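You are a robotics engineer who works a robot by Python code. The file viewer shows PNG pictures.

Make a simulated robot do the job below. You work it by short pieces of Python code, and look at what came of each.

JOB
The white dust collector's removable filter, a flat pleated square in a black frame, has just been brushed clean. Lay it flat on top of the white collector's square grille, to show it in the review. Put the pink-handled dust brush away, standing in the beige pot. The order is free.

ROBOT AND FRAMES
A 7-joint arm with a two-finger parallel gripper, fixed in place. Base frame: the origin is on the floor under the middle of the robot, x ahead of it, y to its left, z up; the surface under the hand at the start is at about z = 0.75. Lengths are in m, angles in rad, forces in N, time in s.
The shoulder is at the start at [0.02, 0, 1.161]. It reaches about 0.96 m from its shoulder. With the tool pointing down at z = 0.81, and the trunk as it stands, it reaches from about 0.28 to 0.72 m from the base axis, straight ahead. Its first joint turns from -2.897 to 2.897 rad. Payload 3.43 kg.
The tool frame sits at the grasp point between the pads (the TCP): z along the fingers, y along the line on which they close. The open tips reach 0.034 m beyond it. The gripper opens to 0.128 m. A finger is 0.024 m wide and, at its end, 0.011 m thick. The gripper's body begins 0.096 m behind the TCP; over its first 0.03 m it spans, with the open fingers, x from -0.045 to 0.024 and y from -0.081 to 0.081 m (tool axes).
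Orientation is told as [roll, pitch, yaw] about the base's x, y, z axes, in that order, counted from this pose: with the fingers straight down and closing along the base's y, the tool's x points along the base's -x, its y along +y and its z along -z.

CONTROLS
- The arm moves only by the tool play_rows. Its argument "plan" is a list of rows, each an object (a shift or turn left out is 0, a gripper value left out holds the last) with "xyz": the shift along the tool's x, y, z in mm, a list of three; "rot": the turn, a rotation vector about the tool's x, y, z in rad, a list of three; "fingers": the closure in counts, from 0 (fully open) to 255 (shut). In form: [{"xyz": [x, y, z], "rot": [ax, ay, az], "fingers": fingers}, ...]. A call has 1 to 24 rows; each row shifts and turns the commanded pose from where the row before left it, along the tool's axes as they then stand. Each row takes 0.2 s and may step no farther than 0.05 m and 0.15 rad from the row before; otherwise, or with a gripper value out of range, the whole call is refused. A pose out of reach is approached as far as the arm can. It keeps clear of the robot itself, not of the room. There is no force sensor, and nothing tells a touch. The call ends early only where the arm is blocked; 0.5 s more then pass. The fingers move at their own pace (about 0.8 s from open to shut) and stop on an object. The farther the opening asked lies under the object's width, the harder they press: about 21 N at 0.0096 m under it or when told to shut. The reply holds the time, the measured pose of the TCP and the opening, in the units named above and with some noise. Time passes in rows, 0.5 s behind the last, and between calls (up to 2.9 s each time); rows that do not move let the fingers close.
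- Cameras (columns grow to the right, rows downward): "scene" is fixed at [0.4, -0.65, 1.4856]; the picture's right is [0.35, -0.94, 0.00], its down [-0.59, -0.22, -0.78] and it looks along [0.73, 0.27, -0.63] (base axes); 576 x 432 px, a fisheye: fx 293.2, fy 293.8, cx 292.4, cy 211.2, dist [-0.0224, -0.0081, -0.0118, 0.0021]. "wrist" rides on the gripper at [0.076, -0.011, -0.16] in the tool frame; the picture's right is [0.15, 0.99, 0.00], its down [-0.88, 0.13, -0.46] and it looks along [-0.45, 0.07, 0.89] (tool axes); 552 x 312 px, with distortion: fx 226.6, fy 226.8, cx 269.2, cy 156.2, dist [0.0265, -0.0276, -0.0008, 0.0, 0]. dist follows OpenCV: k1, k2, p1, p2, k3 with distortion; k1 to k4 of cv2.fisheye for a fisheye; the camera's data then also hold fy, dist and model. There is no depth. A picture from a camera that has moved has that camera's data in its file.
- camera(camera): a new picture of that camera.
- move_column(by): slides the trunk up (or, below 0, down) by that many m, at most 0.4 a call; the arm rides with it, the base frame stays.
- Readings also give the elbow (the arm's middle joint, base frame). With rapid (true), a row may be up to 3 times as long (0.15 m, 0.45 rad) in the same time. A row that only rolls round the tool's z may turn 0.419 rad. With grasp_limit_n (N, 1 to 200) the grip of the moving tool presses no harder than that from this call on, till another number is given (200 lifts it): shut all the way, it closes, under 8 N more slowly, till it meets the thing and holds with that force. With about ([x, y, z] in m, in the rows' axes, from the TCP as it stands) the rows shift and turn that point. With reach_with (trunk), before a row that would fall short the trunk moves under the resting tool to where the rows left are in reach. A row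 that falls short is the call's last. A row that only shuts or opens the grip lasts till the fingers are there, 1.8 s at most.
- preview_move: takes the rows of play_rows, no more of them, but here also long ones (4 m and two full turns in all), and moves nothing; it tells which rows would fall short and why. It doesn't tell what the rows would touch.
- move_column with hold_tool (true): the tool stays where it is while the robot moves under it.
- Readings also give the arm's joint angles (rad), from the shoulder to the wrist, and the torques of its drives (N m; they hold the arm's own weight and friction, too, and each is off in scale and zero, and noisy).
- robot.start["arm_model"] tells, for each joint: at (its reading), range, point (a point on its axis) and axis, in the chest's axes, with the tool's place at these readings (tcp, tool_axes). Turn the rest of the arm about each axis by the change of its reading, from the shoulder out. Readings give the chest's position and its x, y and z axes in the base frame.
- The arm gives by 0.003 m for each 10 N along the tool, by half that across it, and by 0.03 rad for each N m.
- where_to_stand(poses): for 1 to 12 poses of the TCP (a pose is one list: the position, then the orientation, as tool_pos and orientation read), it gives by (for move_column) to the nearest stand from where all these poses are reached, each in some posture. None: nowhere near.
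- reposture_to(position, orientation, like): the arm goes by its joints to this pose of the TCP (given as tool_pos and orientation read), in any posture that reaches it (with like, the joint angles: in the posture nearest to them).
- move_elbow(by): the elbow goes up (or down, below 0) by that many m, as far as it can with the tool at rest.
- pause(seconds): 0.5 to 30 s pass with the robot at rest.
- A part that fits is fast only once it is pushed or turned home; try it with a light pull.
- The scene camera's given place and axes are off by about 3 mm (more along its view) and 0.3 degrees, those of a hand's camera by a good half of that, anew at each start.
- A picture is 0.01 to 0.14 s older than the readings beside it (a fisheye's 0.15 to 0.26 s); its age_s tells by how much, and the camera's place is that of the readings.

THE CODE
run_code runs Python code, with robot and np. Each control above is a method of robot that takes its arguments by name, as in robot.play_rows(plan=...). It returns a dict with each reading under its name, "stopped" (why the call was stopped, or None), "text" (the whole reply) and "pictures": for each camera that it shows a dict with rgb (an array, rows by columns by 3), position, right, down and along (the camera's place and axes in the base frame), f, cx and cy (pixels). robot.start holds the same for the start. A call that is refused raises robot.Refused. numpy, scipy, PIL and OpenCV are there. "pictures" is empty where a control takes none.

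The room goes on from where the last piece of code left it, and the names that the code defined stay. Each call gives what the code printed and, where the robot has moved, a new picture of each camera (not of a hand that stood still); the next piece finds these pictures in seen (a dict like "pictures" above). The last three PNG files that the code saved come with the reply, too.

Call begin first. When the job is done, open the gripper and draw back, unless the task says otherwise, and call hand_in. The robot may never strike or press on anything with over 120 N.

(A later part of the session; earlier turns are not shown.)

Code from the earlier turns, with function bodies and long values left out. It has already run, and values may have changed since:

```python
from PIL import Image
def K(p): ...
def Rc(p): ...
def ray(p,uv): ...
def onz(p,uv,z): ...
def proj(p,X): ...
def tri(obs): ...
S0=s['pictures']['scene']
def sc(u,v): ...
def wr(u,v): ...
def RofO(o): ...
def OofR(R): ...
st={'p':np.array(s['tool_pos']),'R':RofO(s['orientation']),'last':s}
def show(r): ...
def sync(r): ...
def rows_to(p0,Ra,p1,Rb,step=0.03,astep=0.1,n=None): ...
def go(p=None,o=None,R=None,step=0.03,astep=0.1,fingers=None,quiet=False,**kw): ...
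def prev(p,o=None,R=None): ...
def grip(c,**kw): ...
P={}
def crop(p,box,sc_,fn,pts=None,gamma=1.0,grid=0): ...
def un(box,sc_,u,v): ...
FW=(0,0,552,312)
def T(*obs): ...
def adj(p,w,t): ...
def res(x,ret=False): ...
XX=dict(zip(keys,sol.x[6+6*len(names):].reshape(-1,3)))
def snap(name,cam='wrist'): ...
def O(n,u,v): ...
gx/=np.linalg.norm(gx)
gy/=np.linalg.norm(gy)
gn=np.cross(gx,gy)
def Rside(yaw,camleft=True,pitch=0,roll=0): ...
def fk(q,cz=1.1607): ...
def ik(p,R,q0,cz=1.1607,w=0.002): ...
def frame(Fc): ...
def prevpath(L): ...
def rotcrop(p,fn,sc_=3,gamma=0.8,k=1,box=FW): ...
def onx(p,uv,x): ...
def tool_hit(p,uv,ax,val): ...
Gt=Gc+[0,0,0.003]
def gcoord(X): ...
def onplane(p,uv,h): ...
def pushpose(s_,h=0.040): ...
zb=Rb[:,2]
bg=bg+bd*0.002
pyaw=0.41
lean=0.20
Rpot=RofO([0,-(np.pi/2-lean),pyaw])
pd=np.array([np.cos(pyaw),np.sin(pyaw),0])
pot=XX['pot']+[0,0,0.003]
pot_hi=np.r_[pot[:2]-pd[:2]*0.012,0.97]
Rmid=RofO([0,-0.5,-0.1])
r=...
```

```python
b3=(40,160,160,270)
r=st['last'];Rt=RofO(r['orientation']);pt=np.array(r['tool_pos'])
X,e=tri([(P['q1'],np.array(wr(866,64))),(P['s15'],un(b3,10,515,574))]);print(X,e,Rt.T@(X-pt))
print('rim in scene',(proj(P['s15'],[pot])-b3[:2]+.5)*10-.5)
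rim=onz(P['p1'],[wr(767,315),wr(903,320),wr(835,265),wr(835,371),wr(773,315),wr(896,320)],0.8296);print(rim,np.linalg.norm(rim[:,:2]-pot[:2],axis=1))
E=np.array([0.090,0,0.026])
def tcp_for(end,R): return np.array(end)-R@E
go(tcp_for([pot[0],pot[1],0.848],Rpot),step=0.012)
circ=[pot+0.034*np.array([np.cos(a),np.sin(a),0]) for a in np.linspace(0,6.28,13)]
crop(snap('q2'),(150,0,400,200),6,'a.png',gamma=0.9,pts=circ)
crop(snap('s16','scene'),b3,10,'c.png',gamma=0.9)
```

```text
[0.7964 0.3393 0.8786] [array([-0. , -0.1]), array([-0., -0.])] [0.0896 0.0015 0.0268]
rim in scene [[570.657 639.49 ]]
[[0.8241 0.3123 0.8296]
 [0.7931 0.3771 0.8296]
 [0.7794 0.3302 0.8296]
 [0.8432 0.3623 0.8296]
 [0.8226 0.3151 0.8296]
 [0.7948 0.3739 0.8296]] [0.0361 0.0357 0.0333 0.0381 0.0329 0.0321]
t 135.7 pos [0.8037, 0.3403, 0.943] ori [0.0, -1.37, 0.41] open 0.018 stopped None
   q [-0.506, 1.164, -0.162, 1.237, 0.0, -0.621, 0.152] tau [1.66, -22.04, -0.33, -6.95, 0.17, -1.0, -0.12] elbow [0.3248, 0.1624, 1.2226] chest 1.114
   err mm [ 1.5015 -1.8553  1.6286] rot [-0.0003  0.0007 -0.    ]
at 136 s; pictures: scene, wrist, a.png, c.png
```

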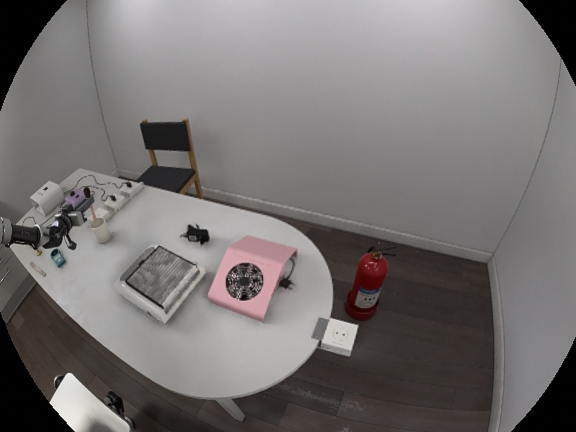

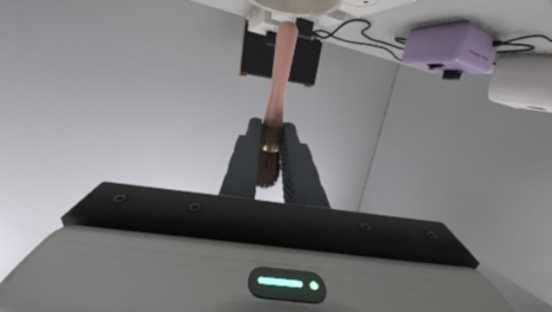

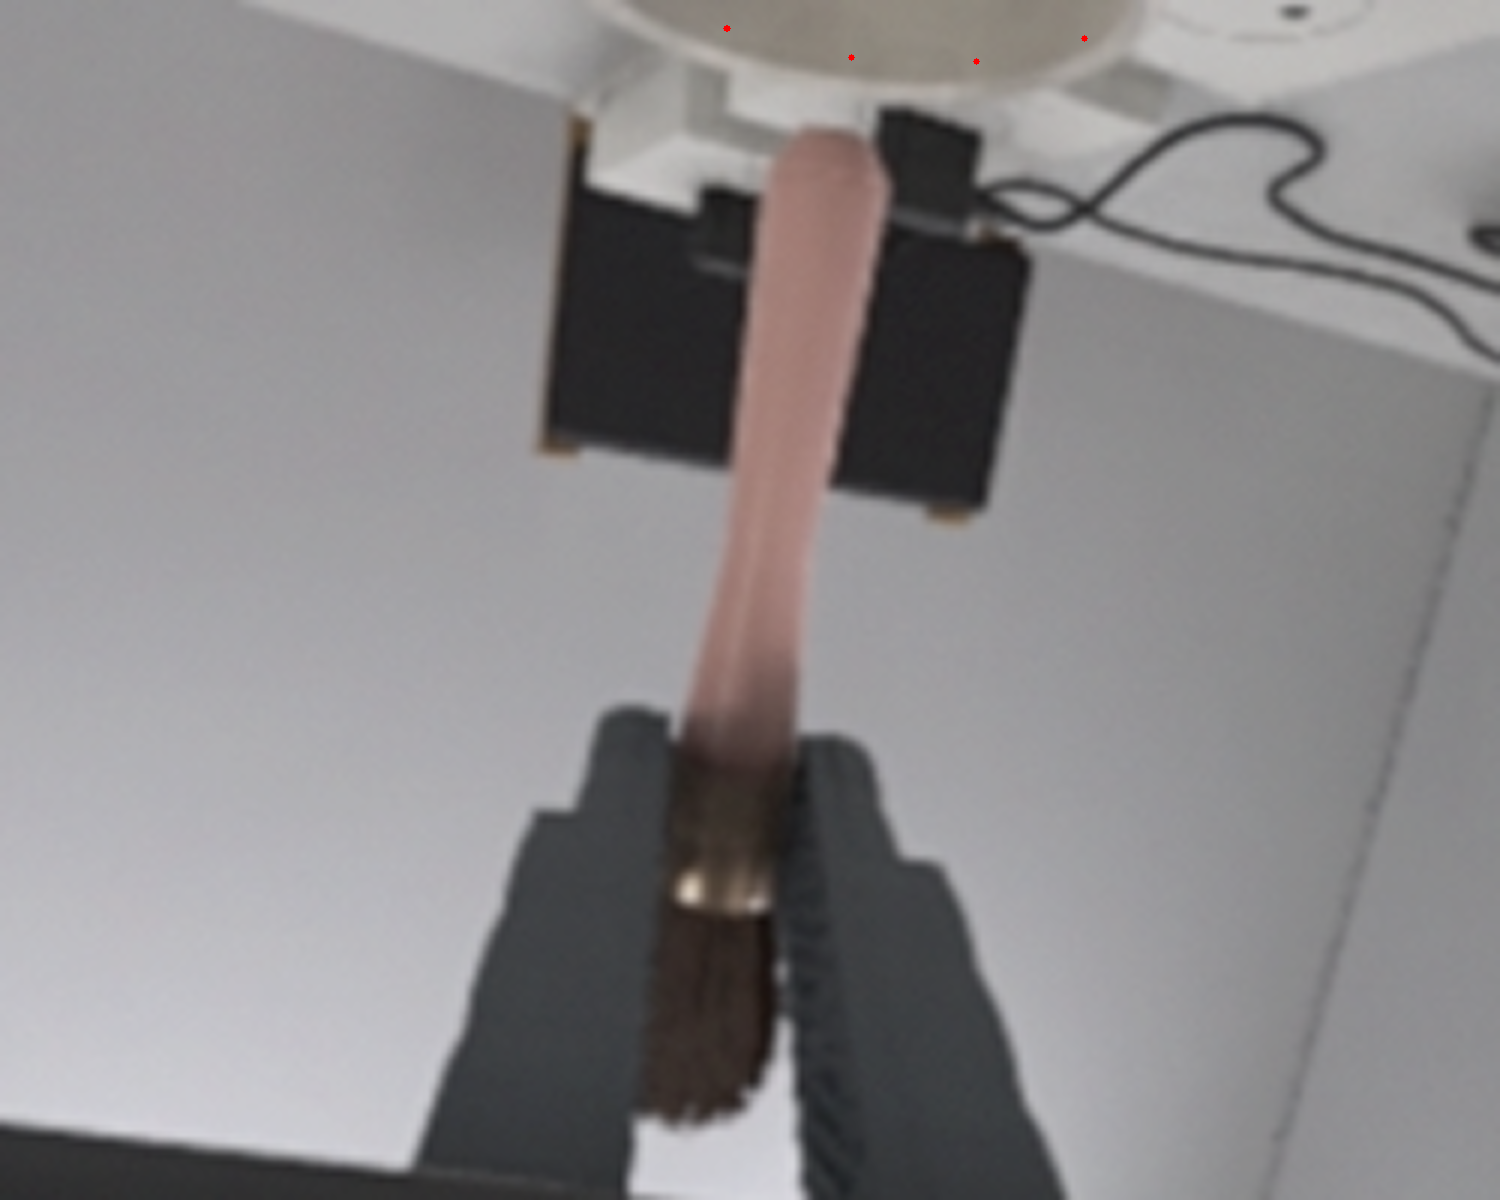

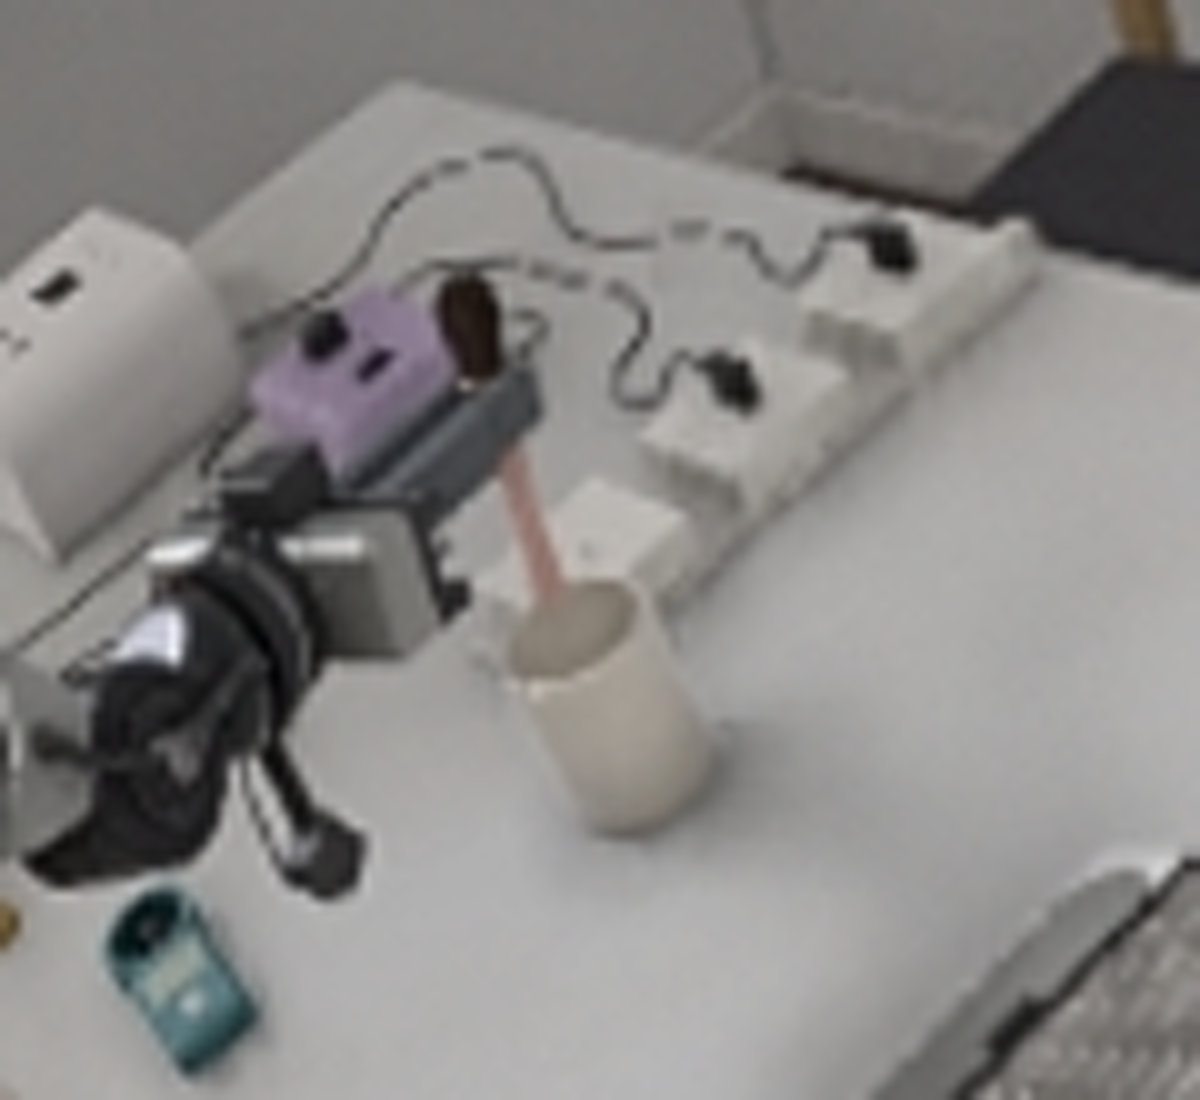

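```python
go(tcp_for([pot[0],pot[1],0.803],Rpot),step=0.01)
crop(snap('q3'),(180,0,400,180),7,'a.png',gamma=1.0,pts=circ)
crop(snap('s17','scene'),b3,10,'c.png',gamma=0.9)
```

```text
t 137.1 pos [0.8029, 0.3412, 0.898] ori [0.001, -1.369, 0.409] open 0.018 stopped None
   q [-0.501, 1.262, -0.159, 1.182, 0.017, -0.663, 0.141] tau [1.39, -22.66, -0.18, -6.84, 0.19, -1.09, -0.21] elbow [0.3323, 0.1642, 1.1868] chest 1.114
   err mm [ 0.7015 -0.9553  1.6286] rot [-0.0005  0.0017 -0.    ]
at 137 s; pictures: scene, wrist, a.png, c.png
```

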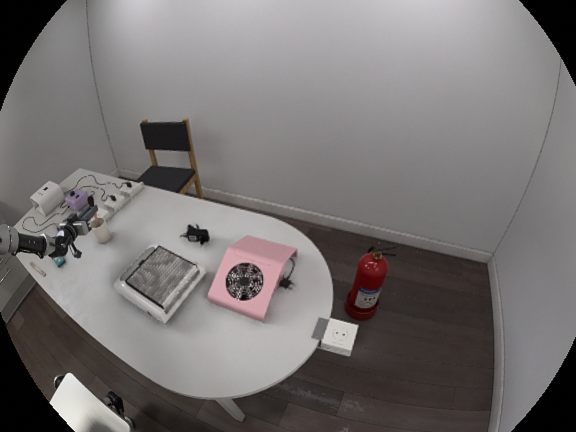

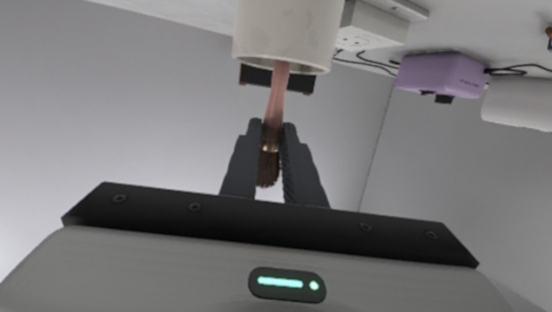

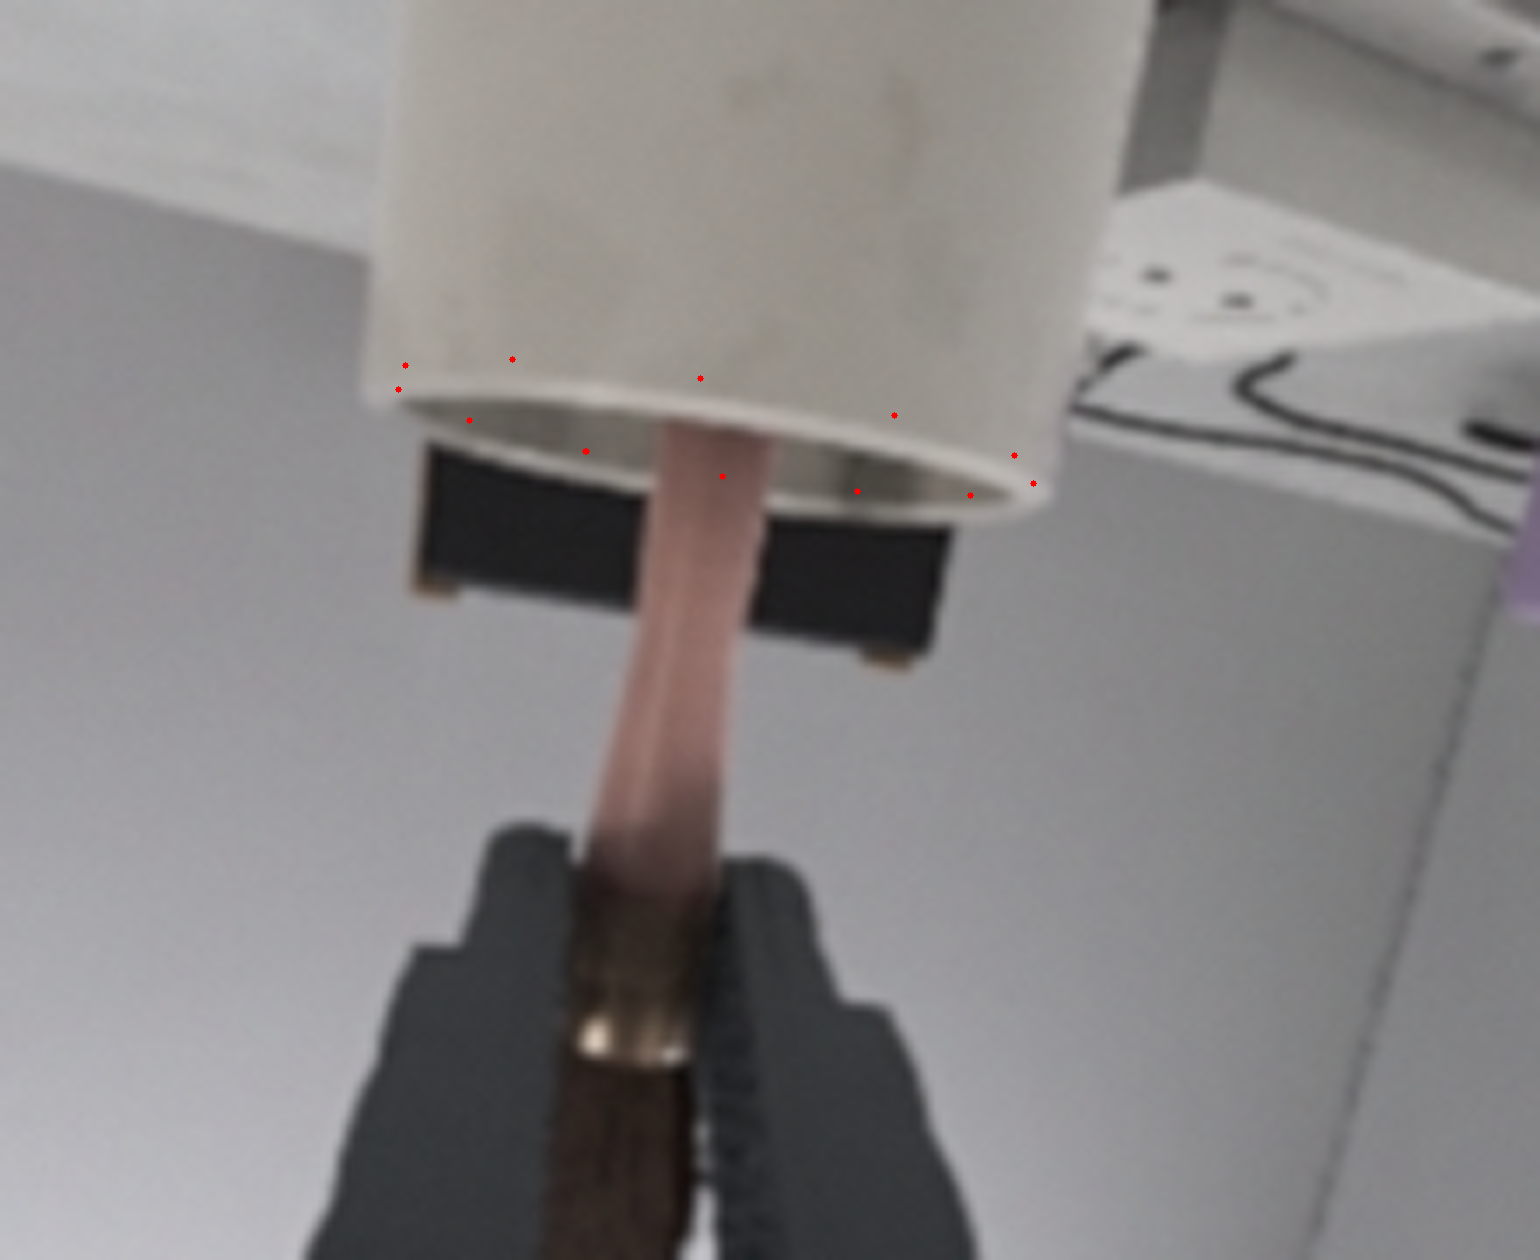

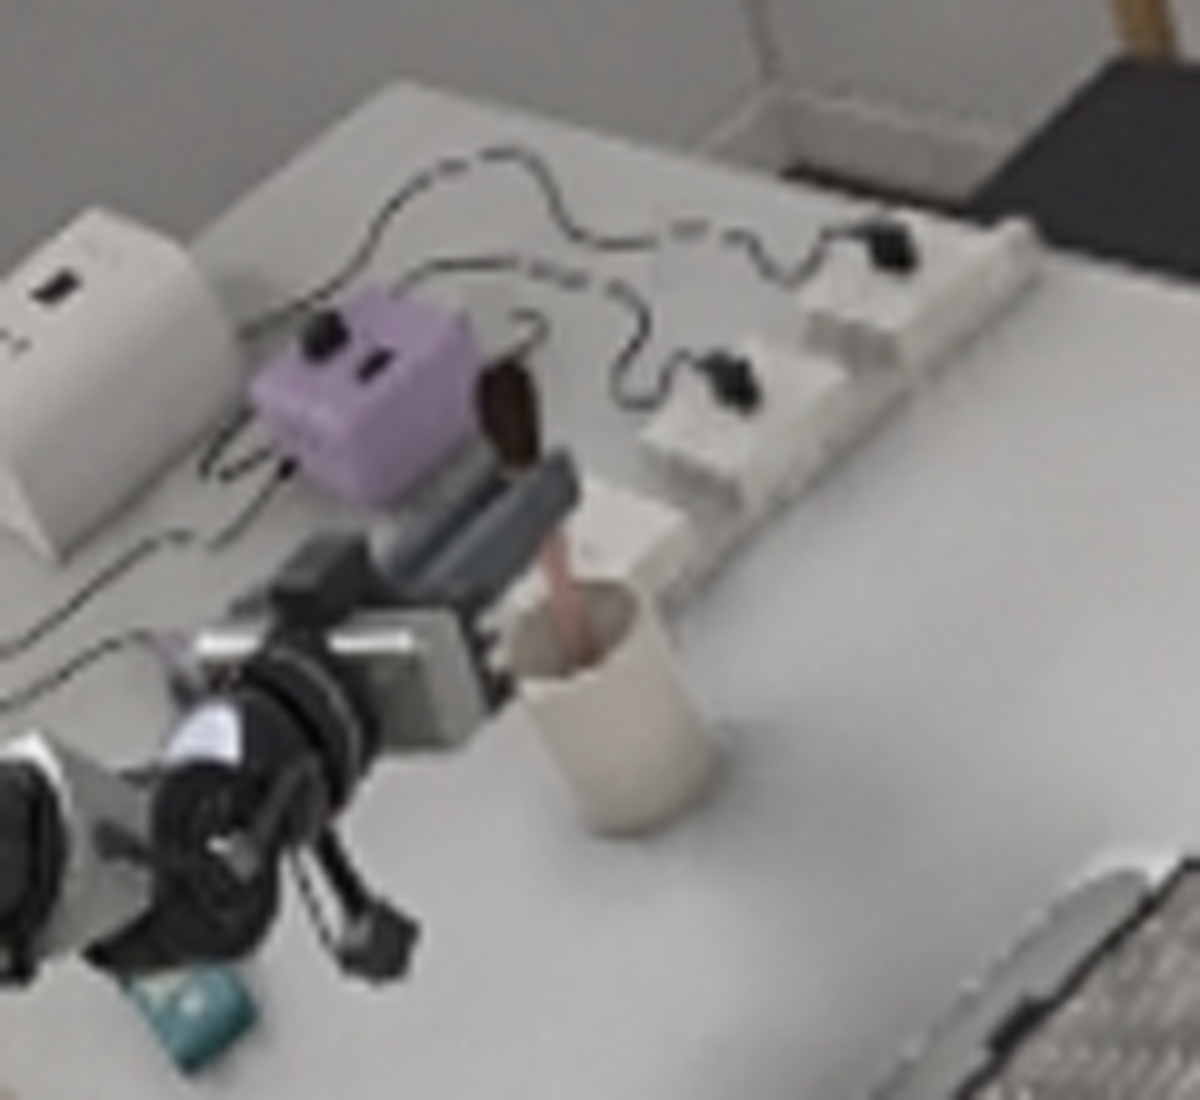

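```python
endp=np.array([pot[0],pot[1],0])+pd*0.005
go(tcp_for(endp+[0,0,0.774],Rpot),step=0.008)
crop(snap('q4'),(180,20,400,200),6,'b.png',gamma=1.0)
go(tcp_for(endp+[0,0,0.764],Rpot),step=0.003)
crop(snap('q5'),(180,20,400,200),6,'a.png',gamma=1.0)
crop(snap('s18','scene'),b3,10,'c.png',gamma=0.9)
```

```text
t 138.5 pos [0.8074, 0.3428, 0.8672] ori [-0.001, -1.368, 0.41] open 0.018 stopped None
   q [-0.494, 1.346, -0.154, 1.098, 0.028, -0.661, 0.134] tau [1.73, -22.73, -0.41, -6.68, 0.05, -1.22, -0.1] elbow [0.3383, 0.1652, 1.1591] chest 1.114
   err mm [ 0.6159 -1.3484 -0.1714] rot [-0.0013  0.0025 -0.001 ]
t 139.7 pos [0.8064, 0.3426, 0.8588] ori [-0.001, -1.368, 0.41] open 0.018 stopped None
   q [-0.492, 1.368, -0.154, 1.079, 0.033, -0.667, 0.133] tau [1.58, -22.88, -0.43, -6.67, 0.13, -1.13, -0.16] elbow [0.3382, 0.1661, 1.15] chest 1.114
   err mm [-0.3841 -1.5484  1.4286] rot [-0.0013  0.0025 -0.001 ]
at 140 s; pictures: scene, wrist, b.png, a.png, c.png
```

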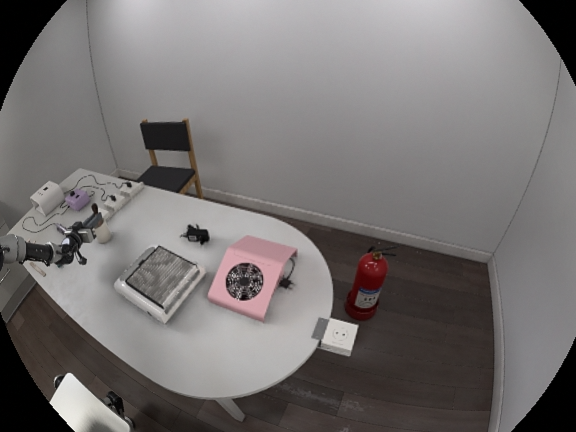

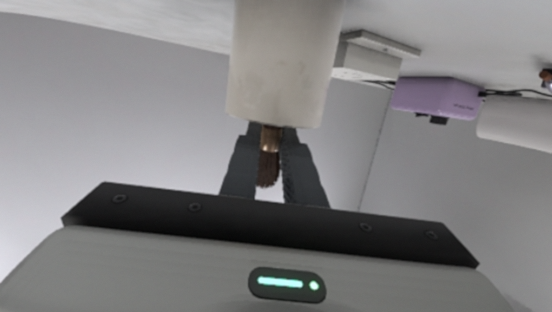

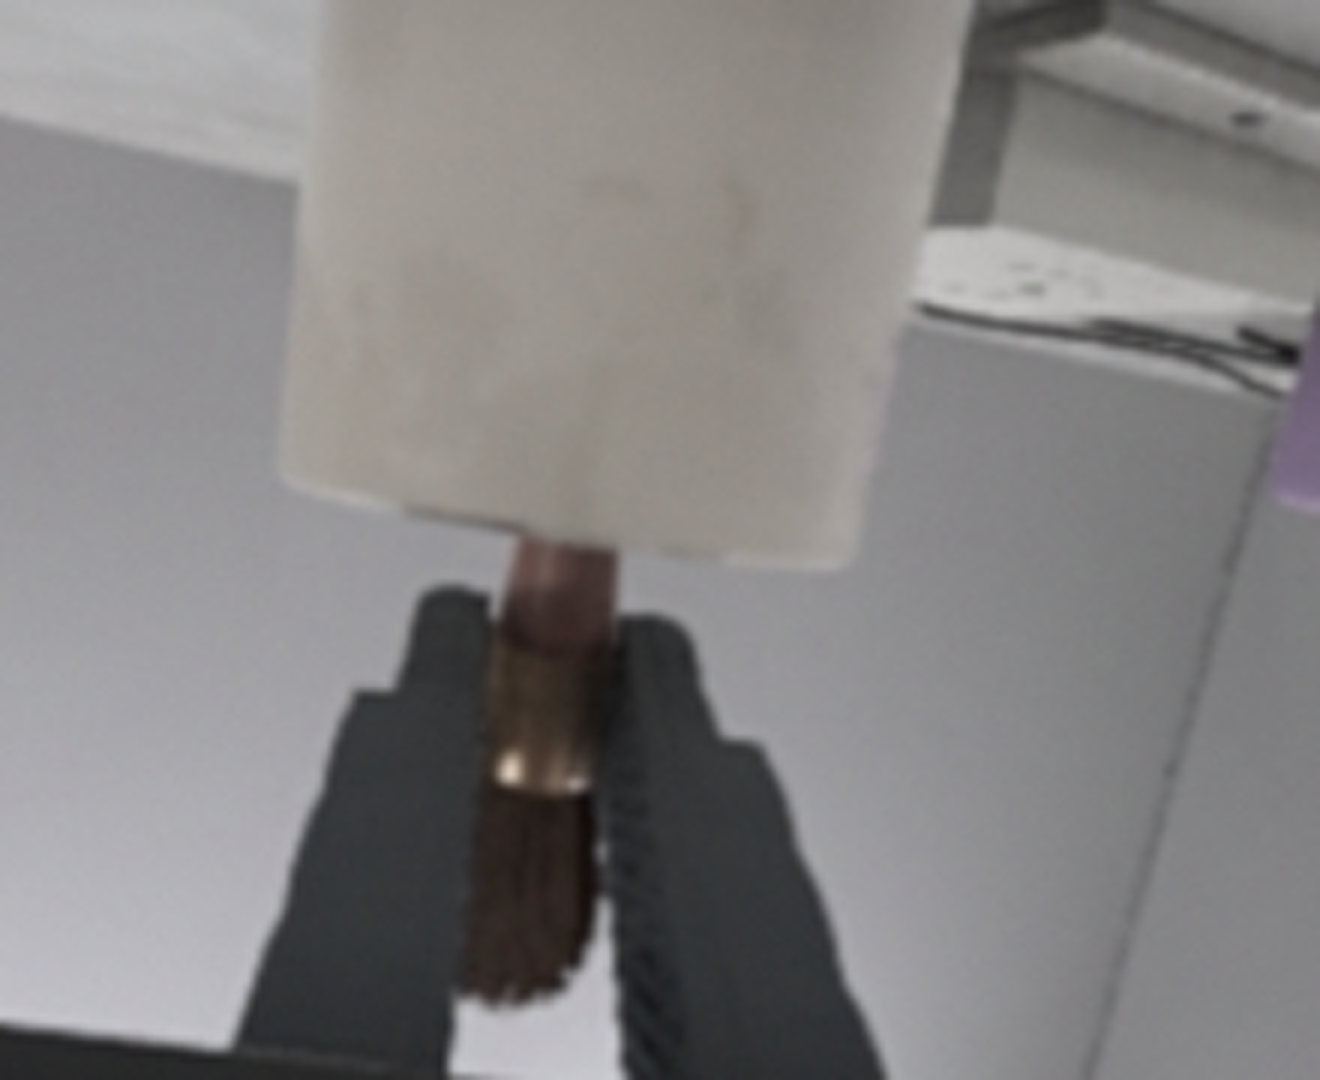

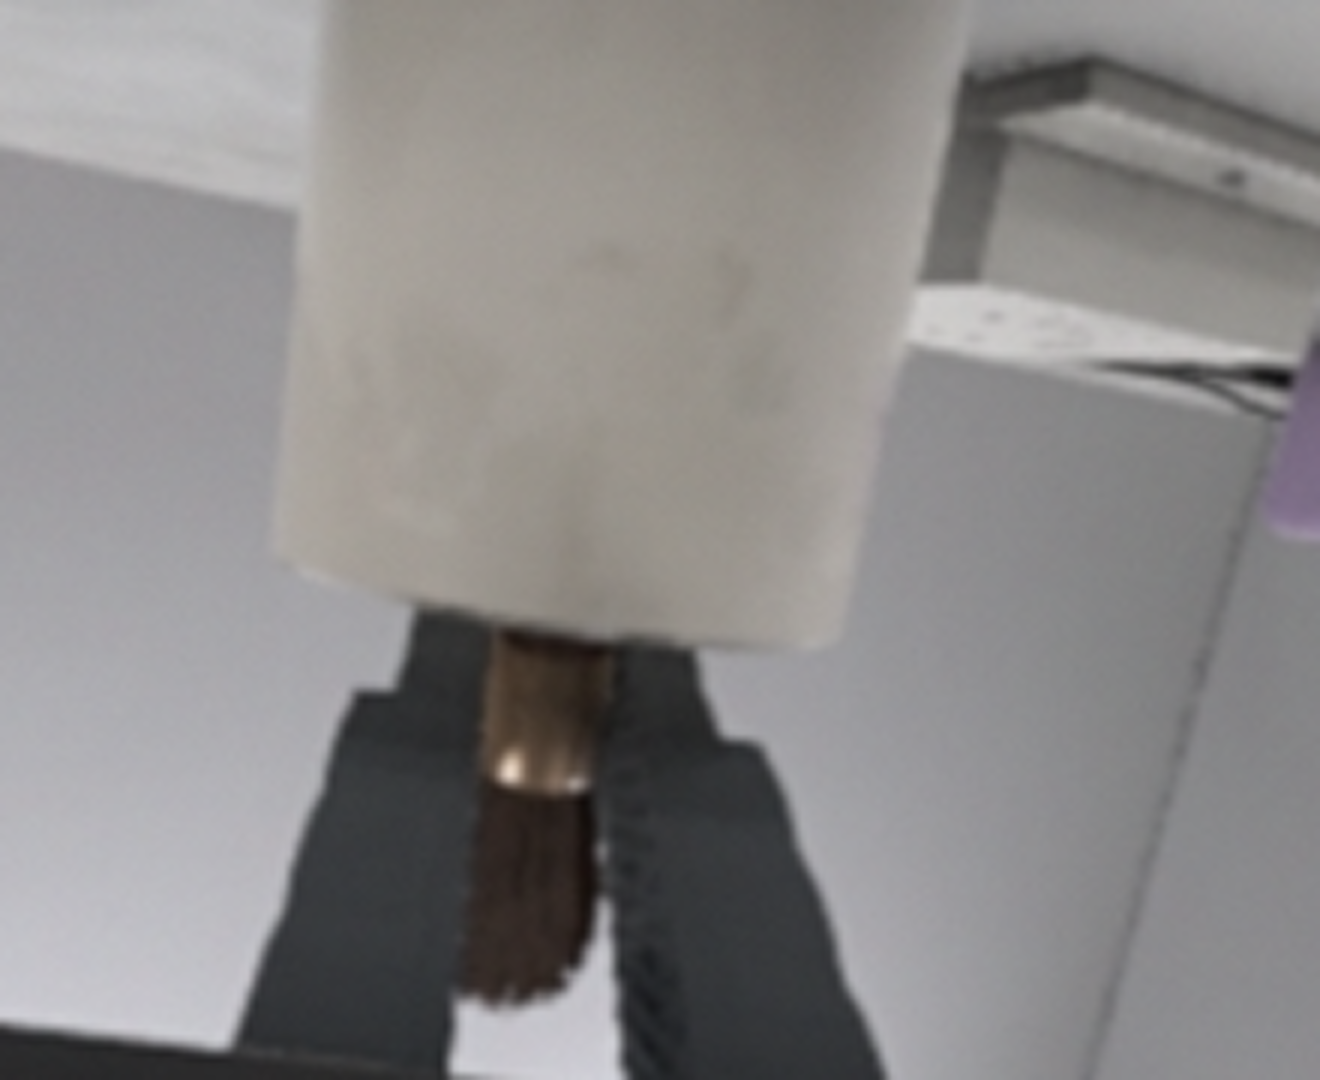

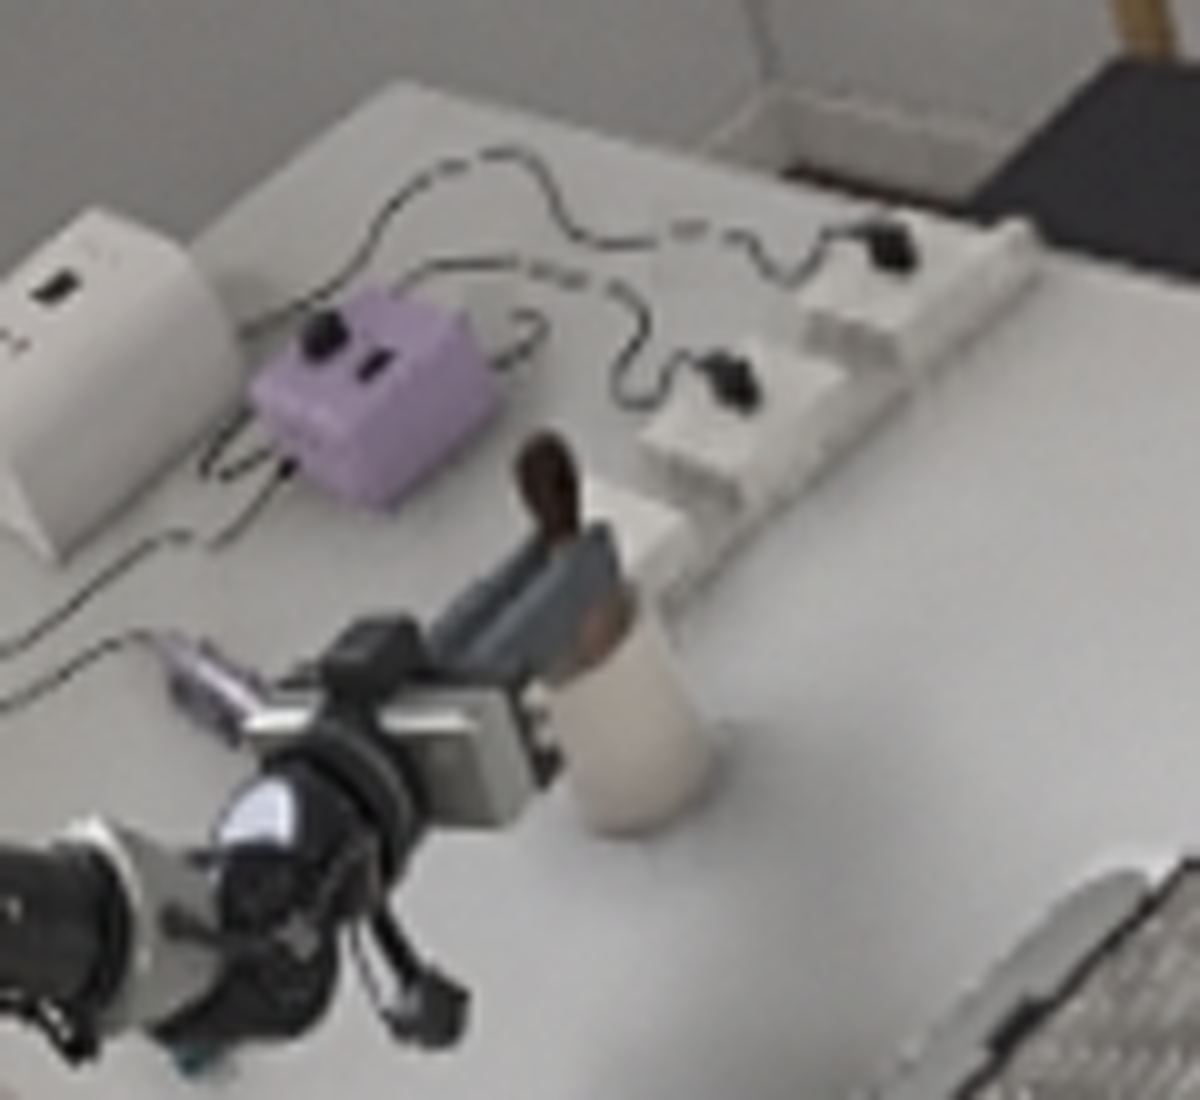

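```python
robot.play_rows(plan=[{'fingers':214},{},{},{},{'fingers':205},{},{'fingers':190},{'fingers':175},{'fingers':160}])
r=robot.pause(seconds=1.0);show(r)
crop(snap('q6'),(180,20,400,200),6,'a.png',gamma=1.0)
crop(snap('s19','scene'),b3,10,'c.png',gamma=0.9)
```

```text
t 143.0 pos [0.8064, 0.3426, 0.859] ori [-0.001, -1.368, 0.41] open 0.048 stopped None
   q [-0.492, 1.368, -0.154, 1.079, 0.033, -0.667, 0.133] tau [1.38, -23.15, -0.58, -6.54, 0.15, -1.04, -0.11] elbow [0.3382, 0.1661, 1.15] chest 1.114
at 143 s; pictures: scene, wrist, a.png, c.png
```

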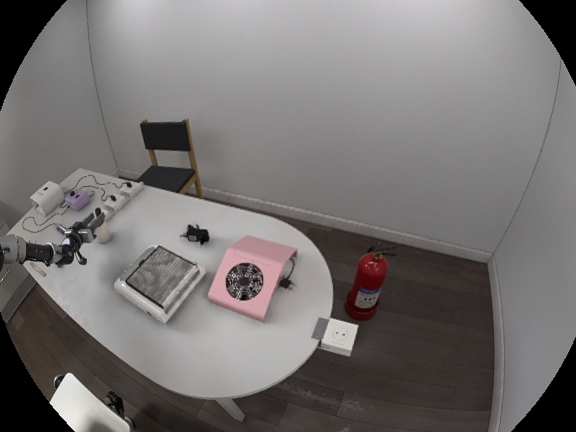

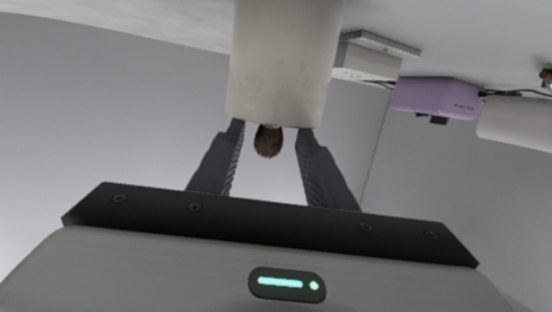

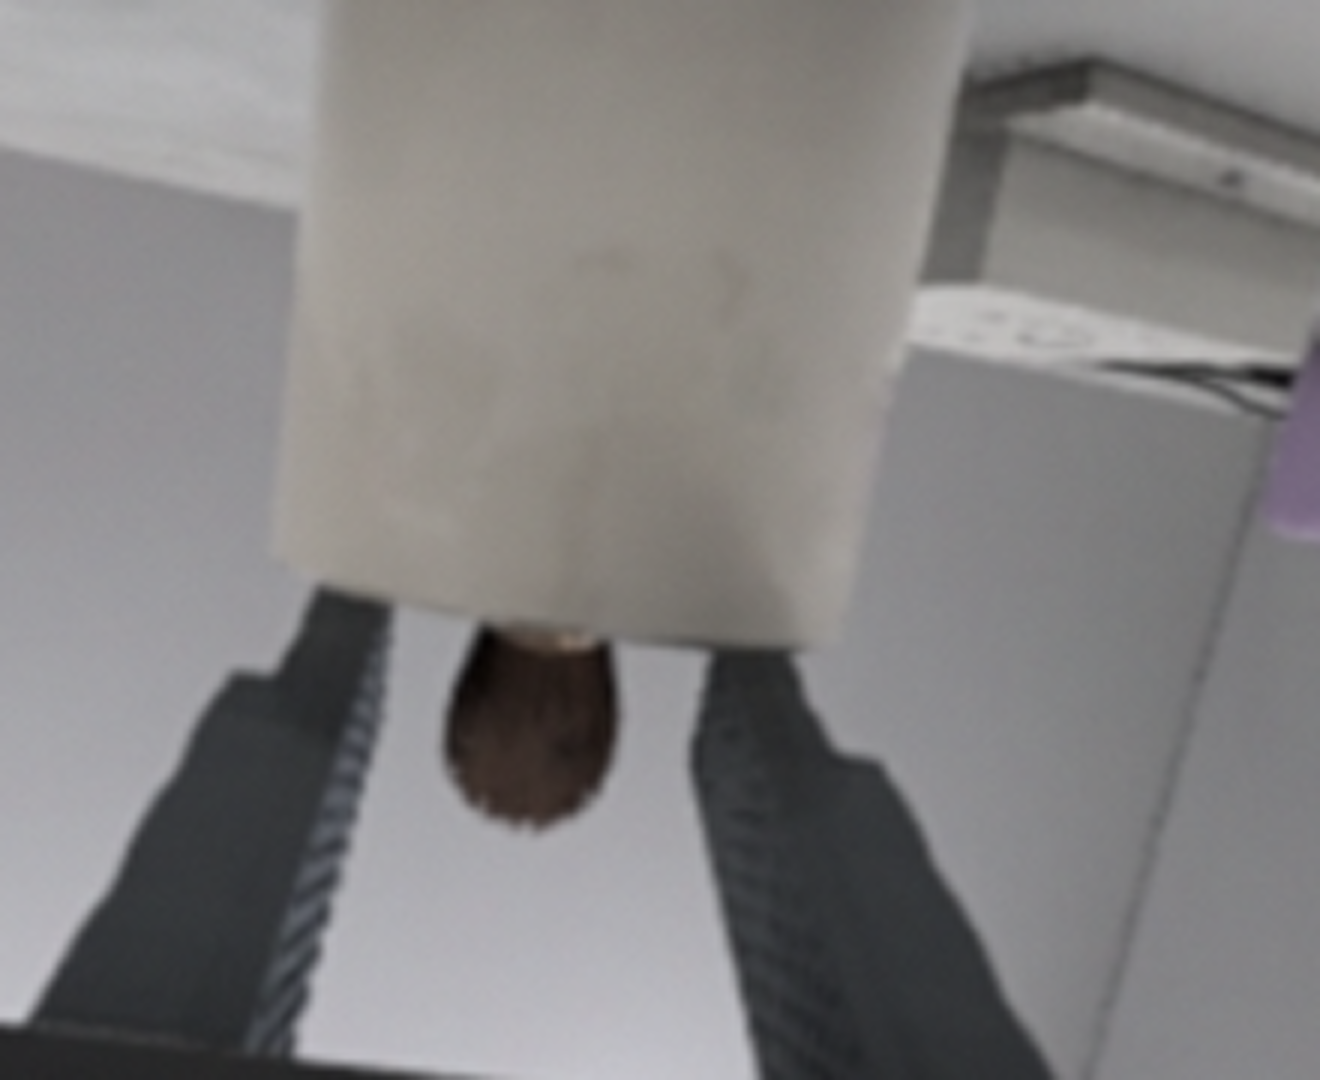

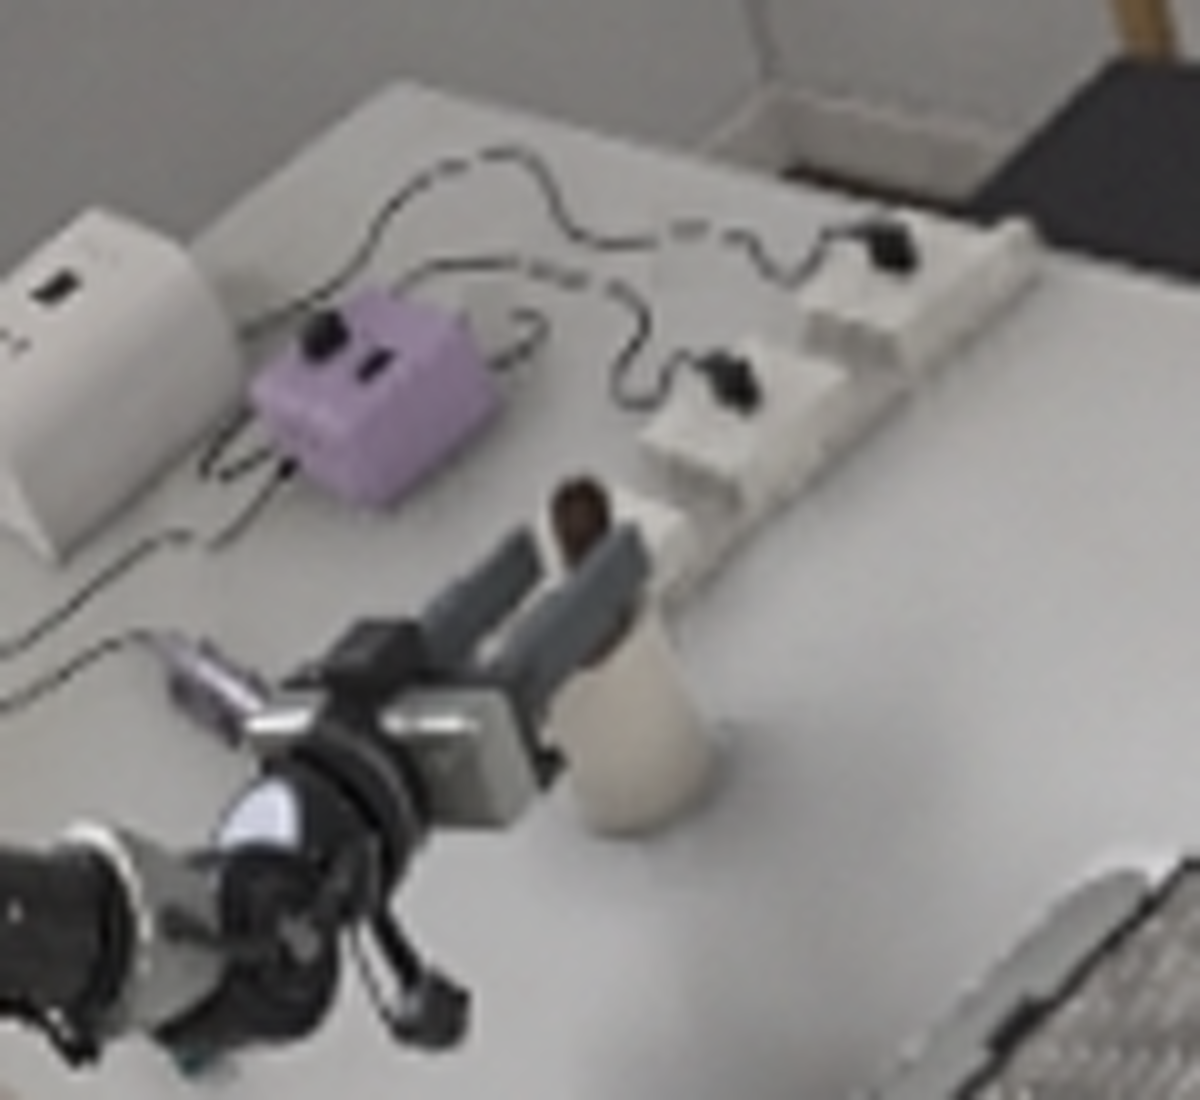

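```python
go(st['p']-pd*0.03+[0,0,0.02],step=0.008,quiet=True)
go(st['p']-pd*0.07+[0,0,0.09],step=0.02,fingers=0,quiet=True)
go([0.72,0.30,1.0],[0,-0.45,0.3],astep=0.08)
crop(snap('e1'),(190,30,370,190),7,'a.png',gamma=1.0)
crop(snap('s20','scene'),(60,190,230,330),7,'c.png',gamma=0.9)
```

```text
t 149.2 pos [0.7188, 0.2991, 1.0013] ori [0.0, -0.456, 0.301] open 0.1279 stopped None
   q [-0.44, 0.922, -0.044, 0.97, -0.024, 0.798, 0.136] tau [1.25, -21.03, 0.63, -8.15, 0.09, -0.29, -0.16] elbow [0.301, 0.1308, 1.3032] chest 1.114
   err mm [-1.2 -0.9  1.3] rot [ 0.0018 -0.0057  0.001 ]
at 149 s; pictures: scene, wrist, a.png, c.png
```

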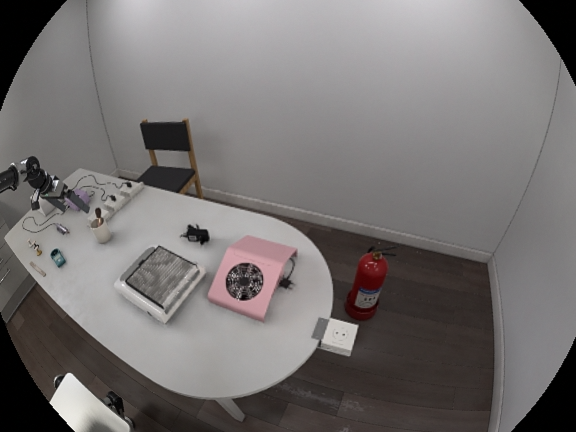

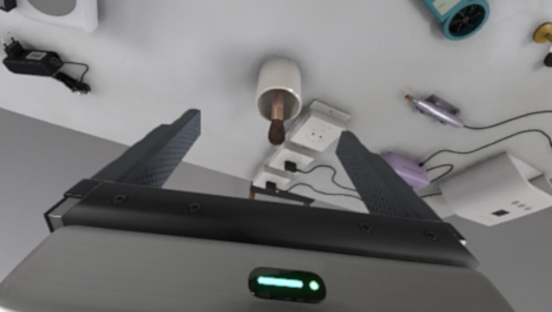

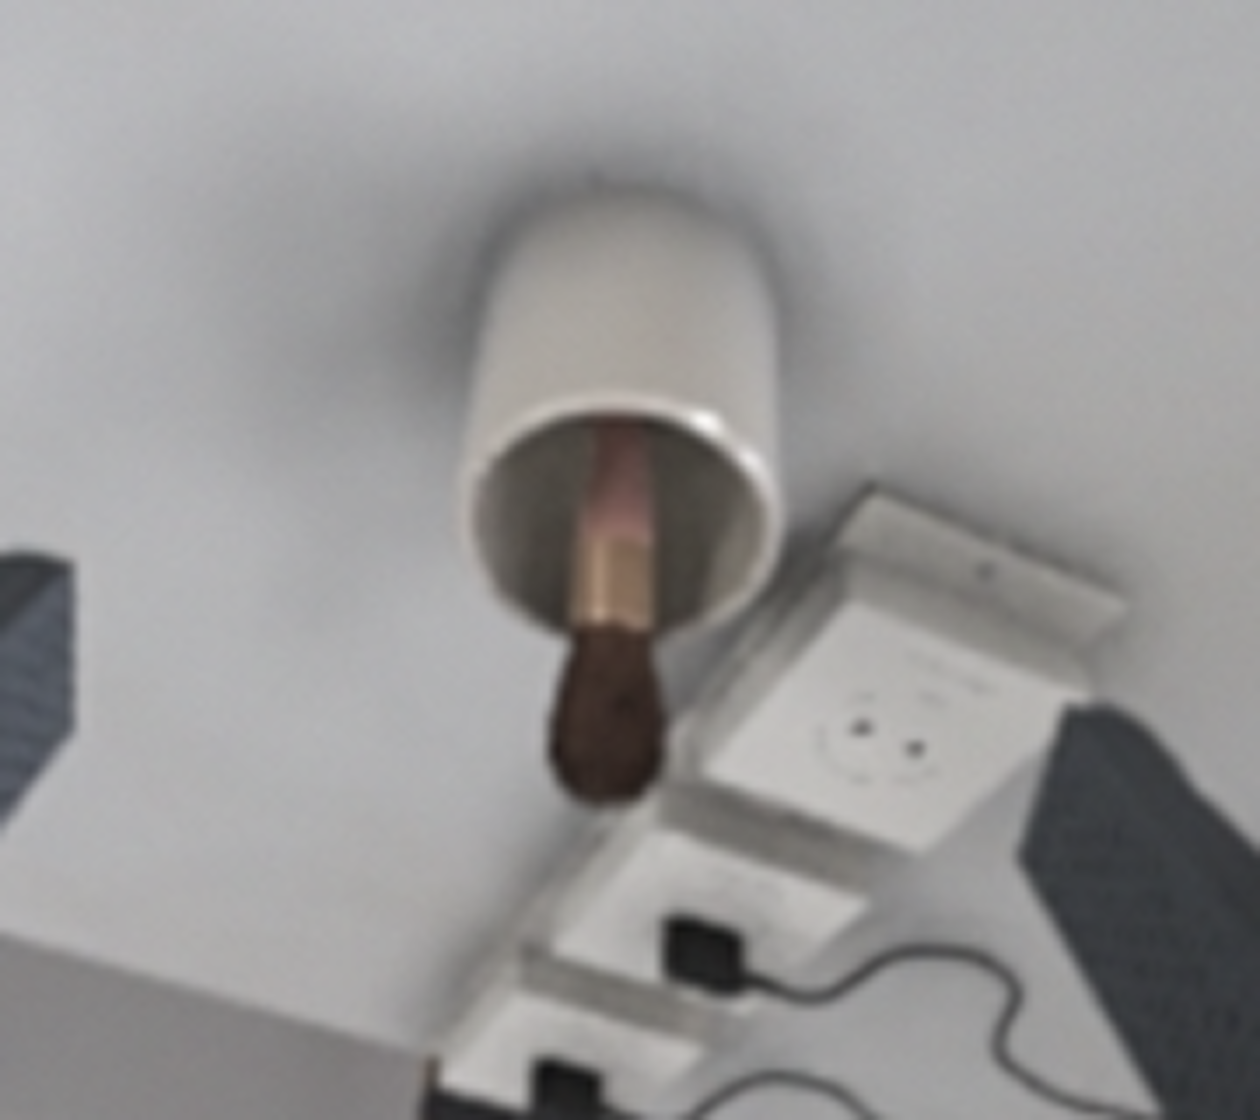

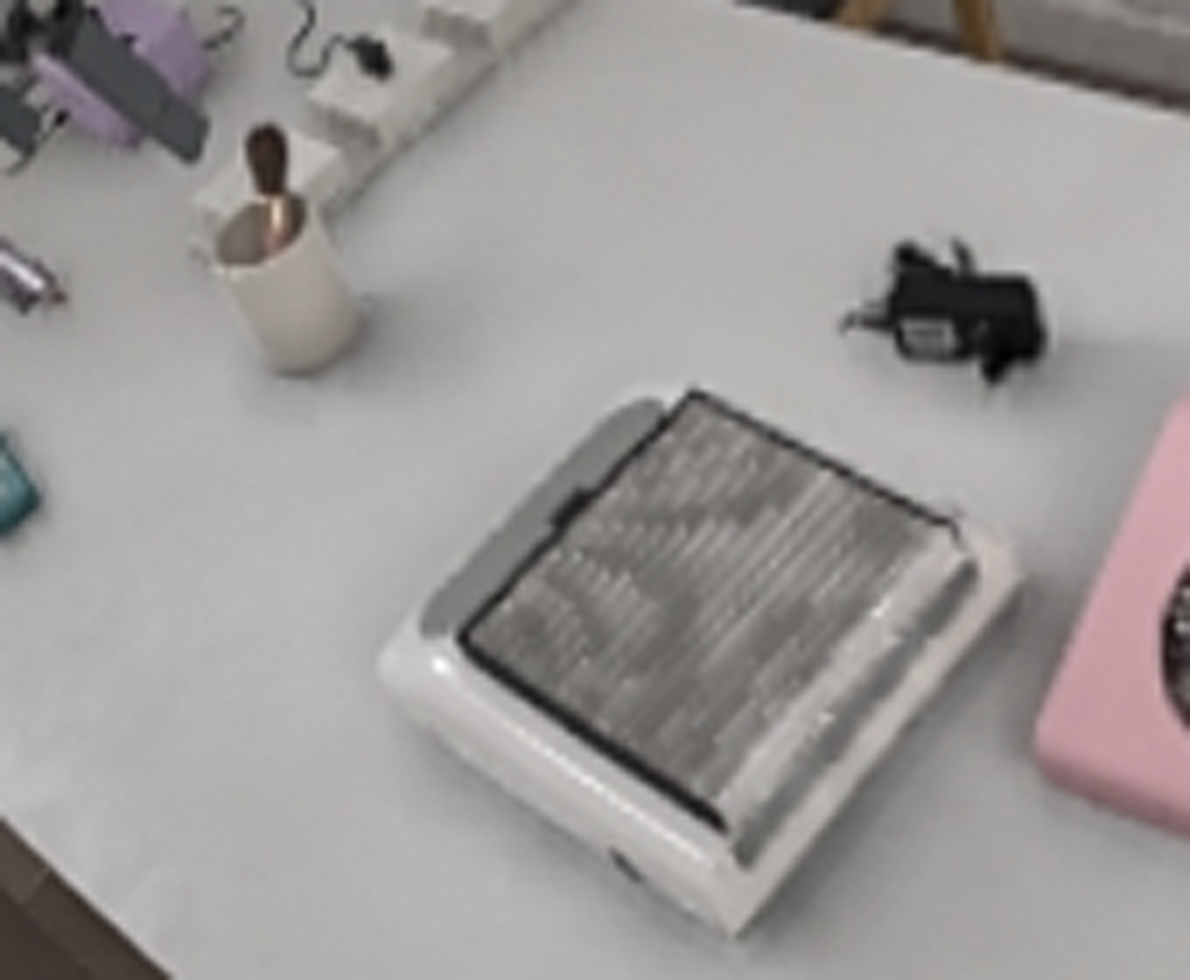

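```python
go([0.70,-0.08,1.0],[0,-0.15,0.0],quiet=True)
crop(snap('e2'),FW,3,'a.png',gamma=1.2,pts=[Gt+gn*0.014+gx*a+gy*b for a,b in((-0.0841,-0.0862),(-0.0871,0.0785),(0.0875,0.0794),(0.0879,-0.086))])
go([0.484,0.122,1.02],[0,0,0])
robot.pause(seconds=5)
e=snap('e3','scene')
A=S0['rgb'][160:380,0:330];B=e['rgb'][160:380,0:330]
Image.fromarray(np.vstack([A,B])).resize((990,1320),Image.BICUBIC).save('b.png')
```

```text
t 154.8 pos [0.4851, 0.121, 1.0198] ori [-0.001, -0.004, -0.001] open 0.1279 stopped None
   q [-0.278, 0.382, -0.026, 1.775, 0.009, 0.981, 0.248] tau [1.14, -13.68, 1.24, -7.04, 0.1, 0.31, -0.18] elbow [0.1789, 0.045, 1.4316] chest 1.114
   err mm [ 1.1 -1.  -0.2] rot [-0.001 -0.004 -0.001]
at 160 s; pictures: scene, wrist, a.png, b.png
```

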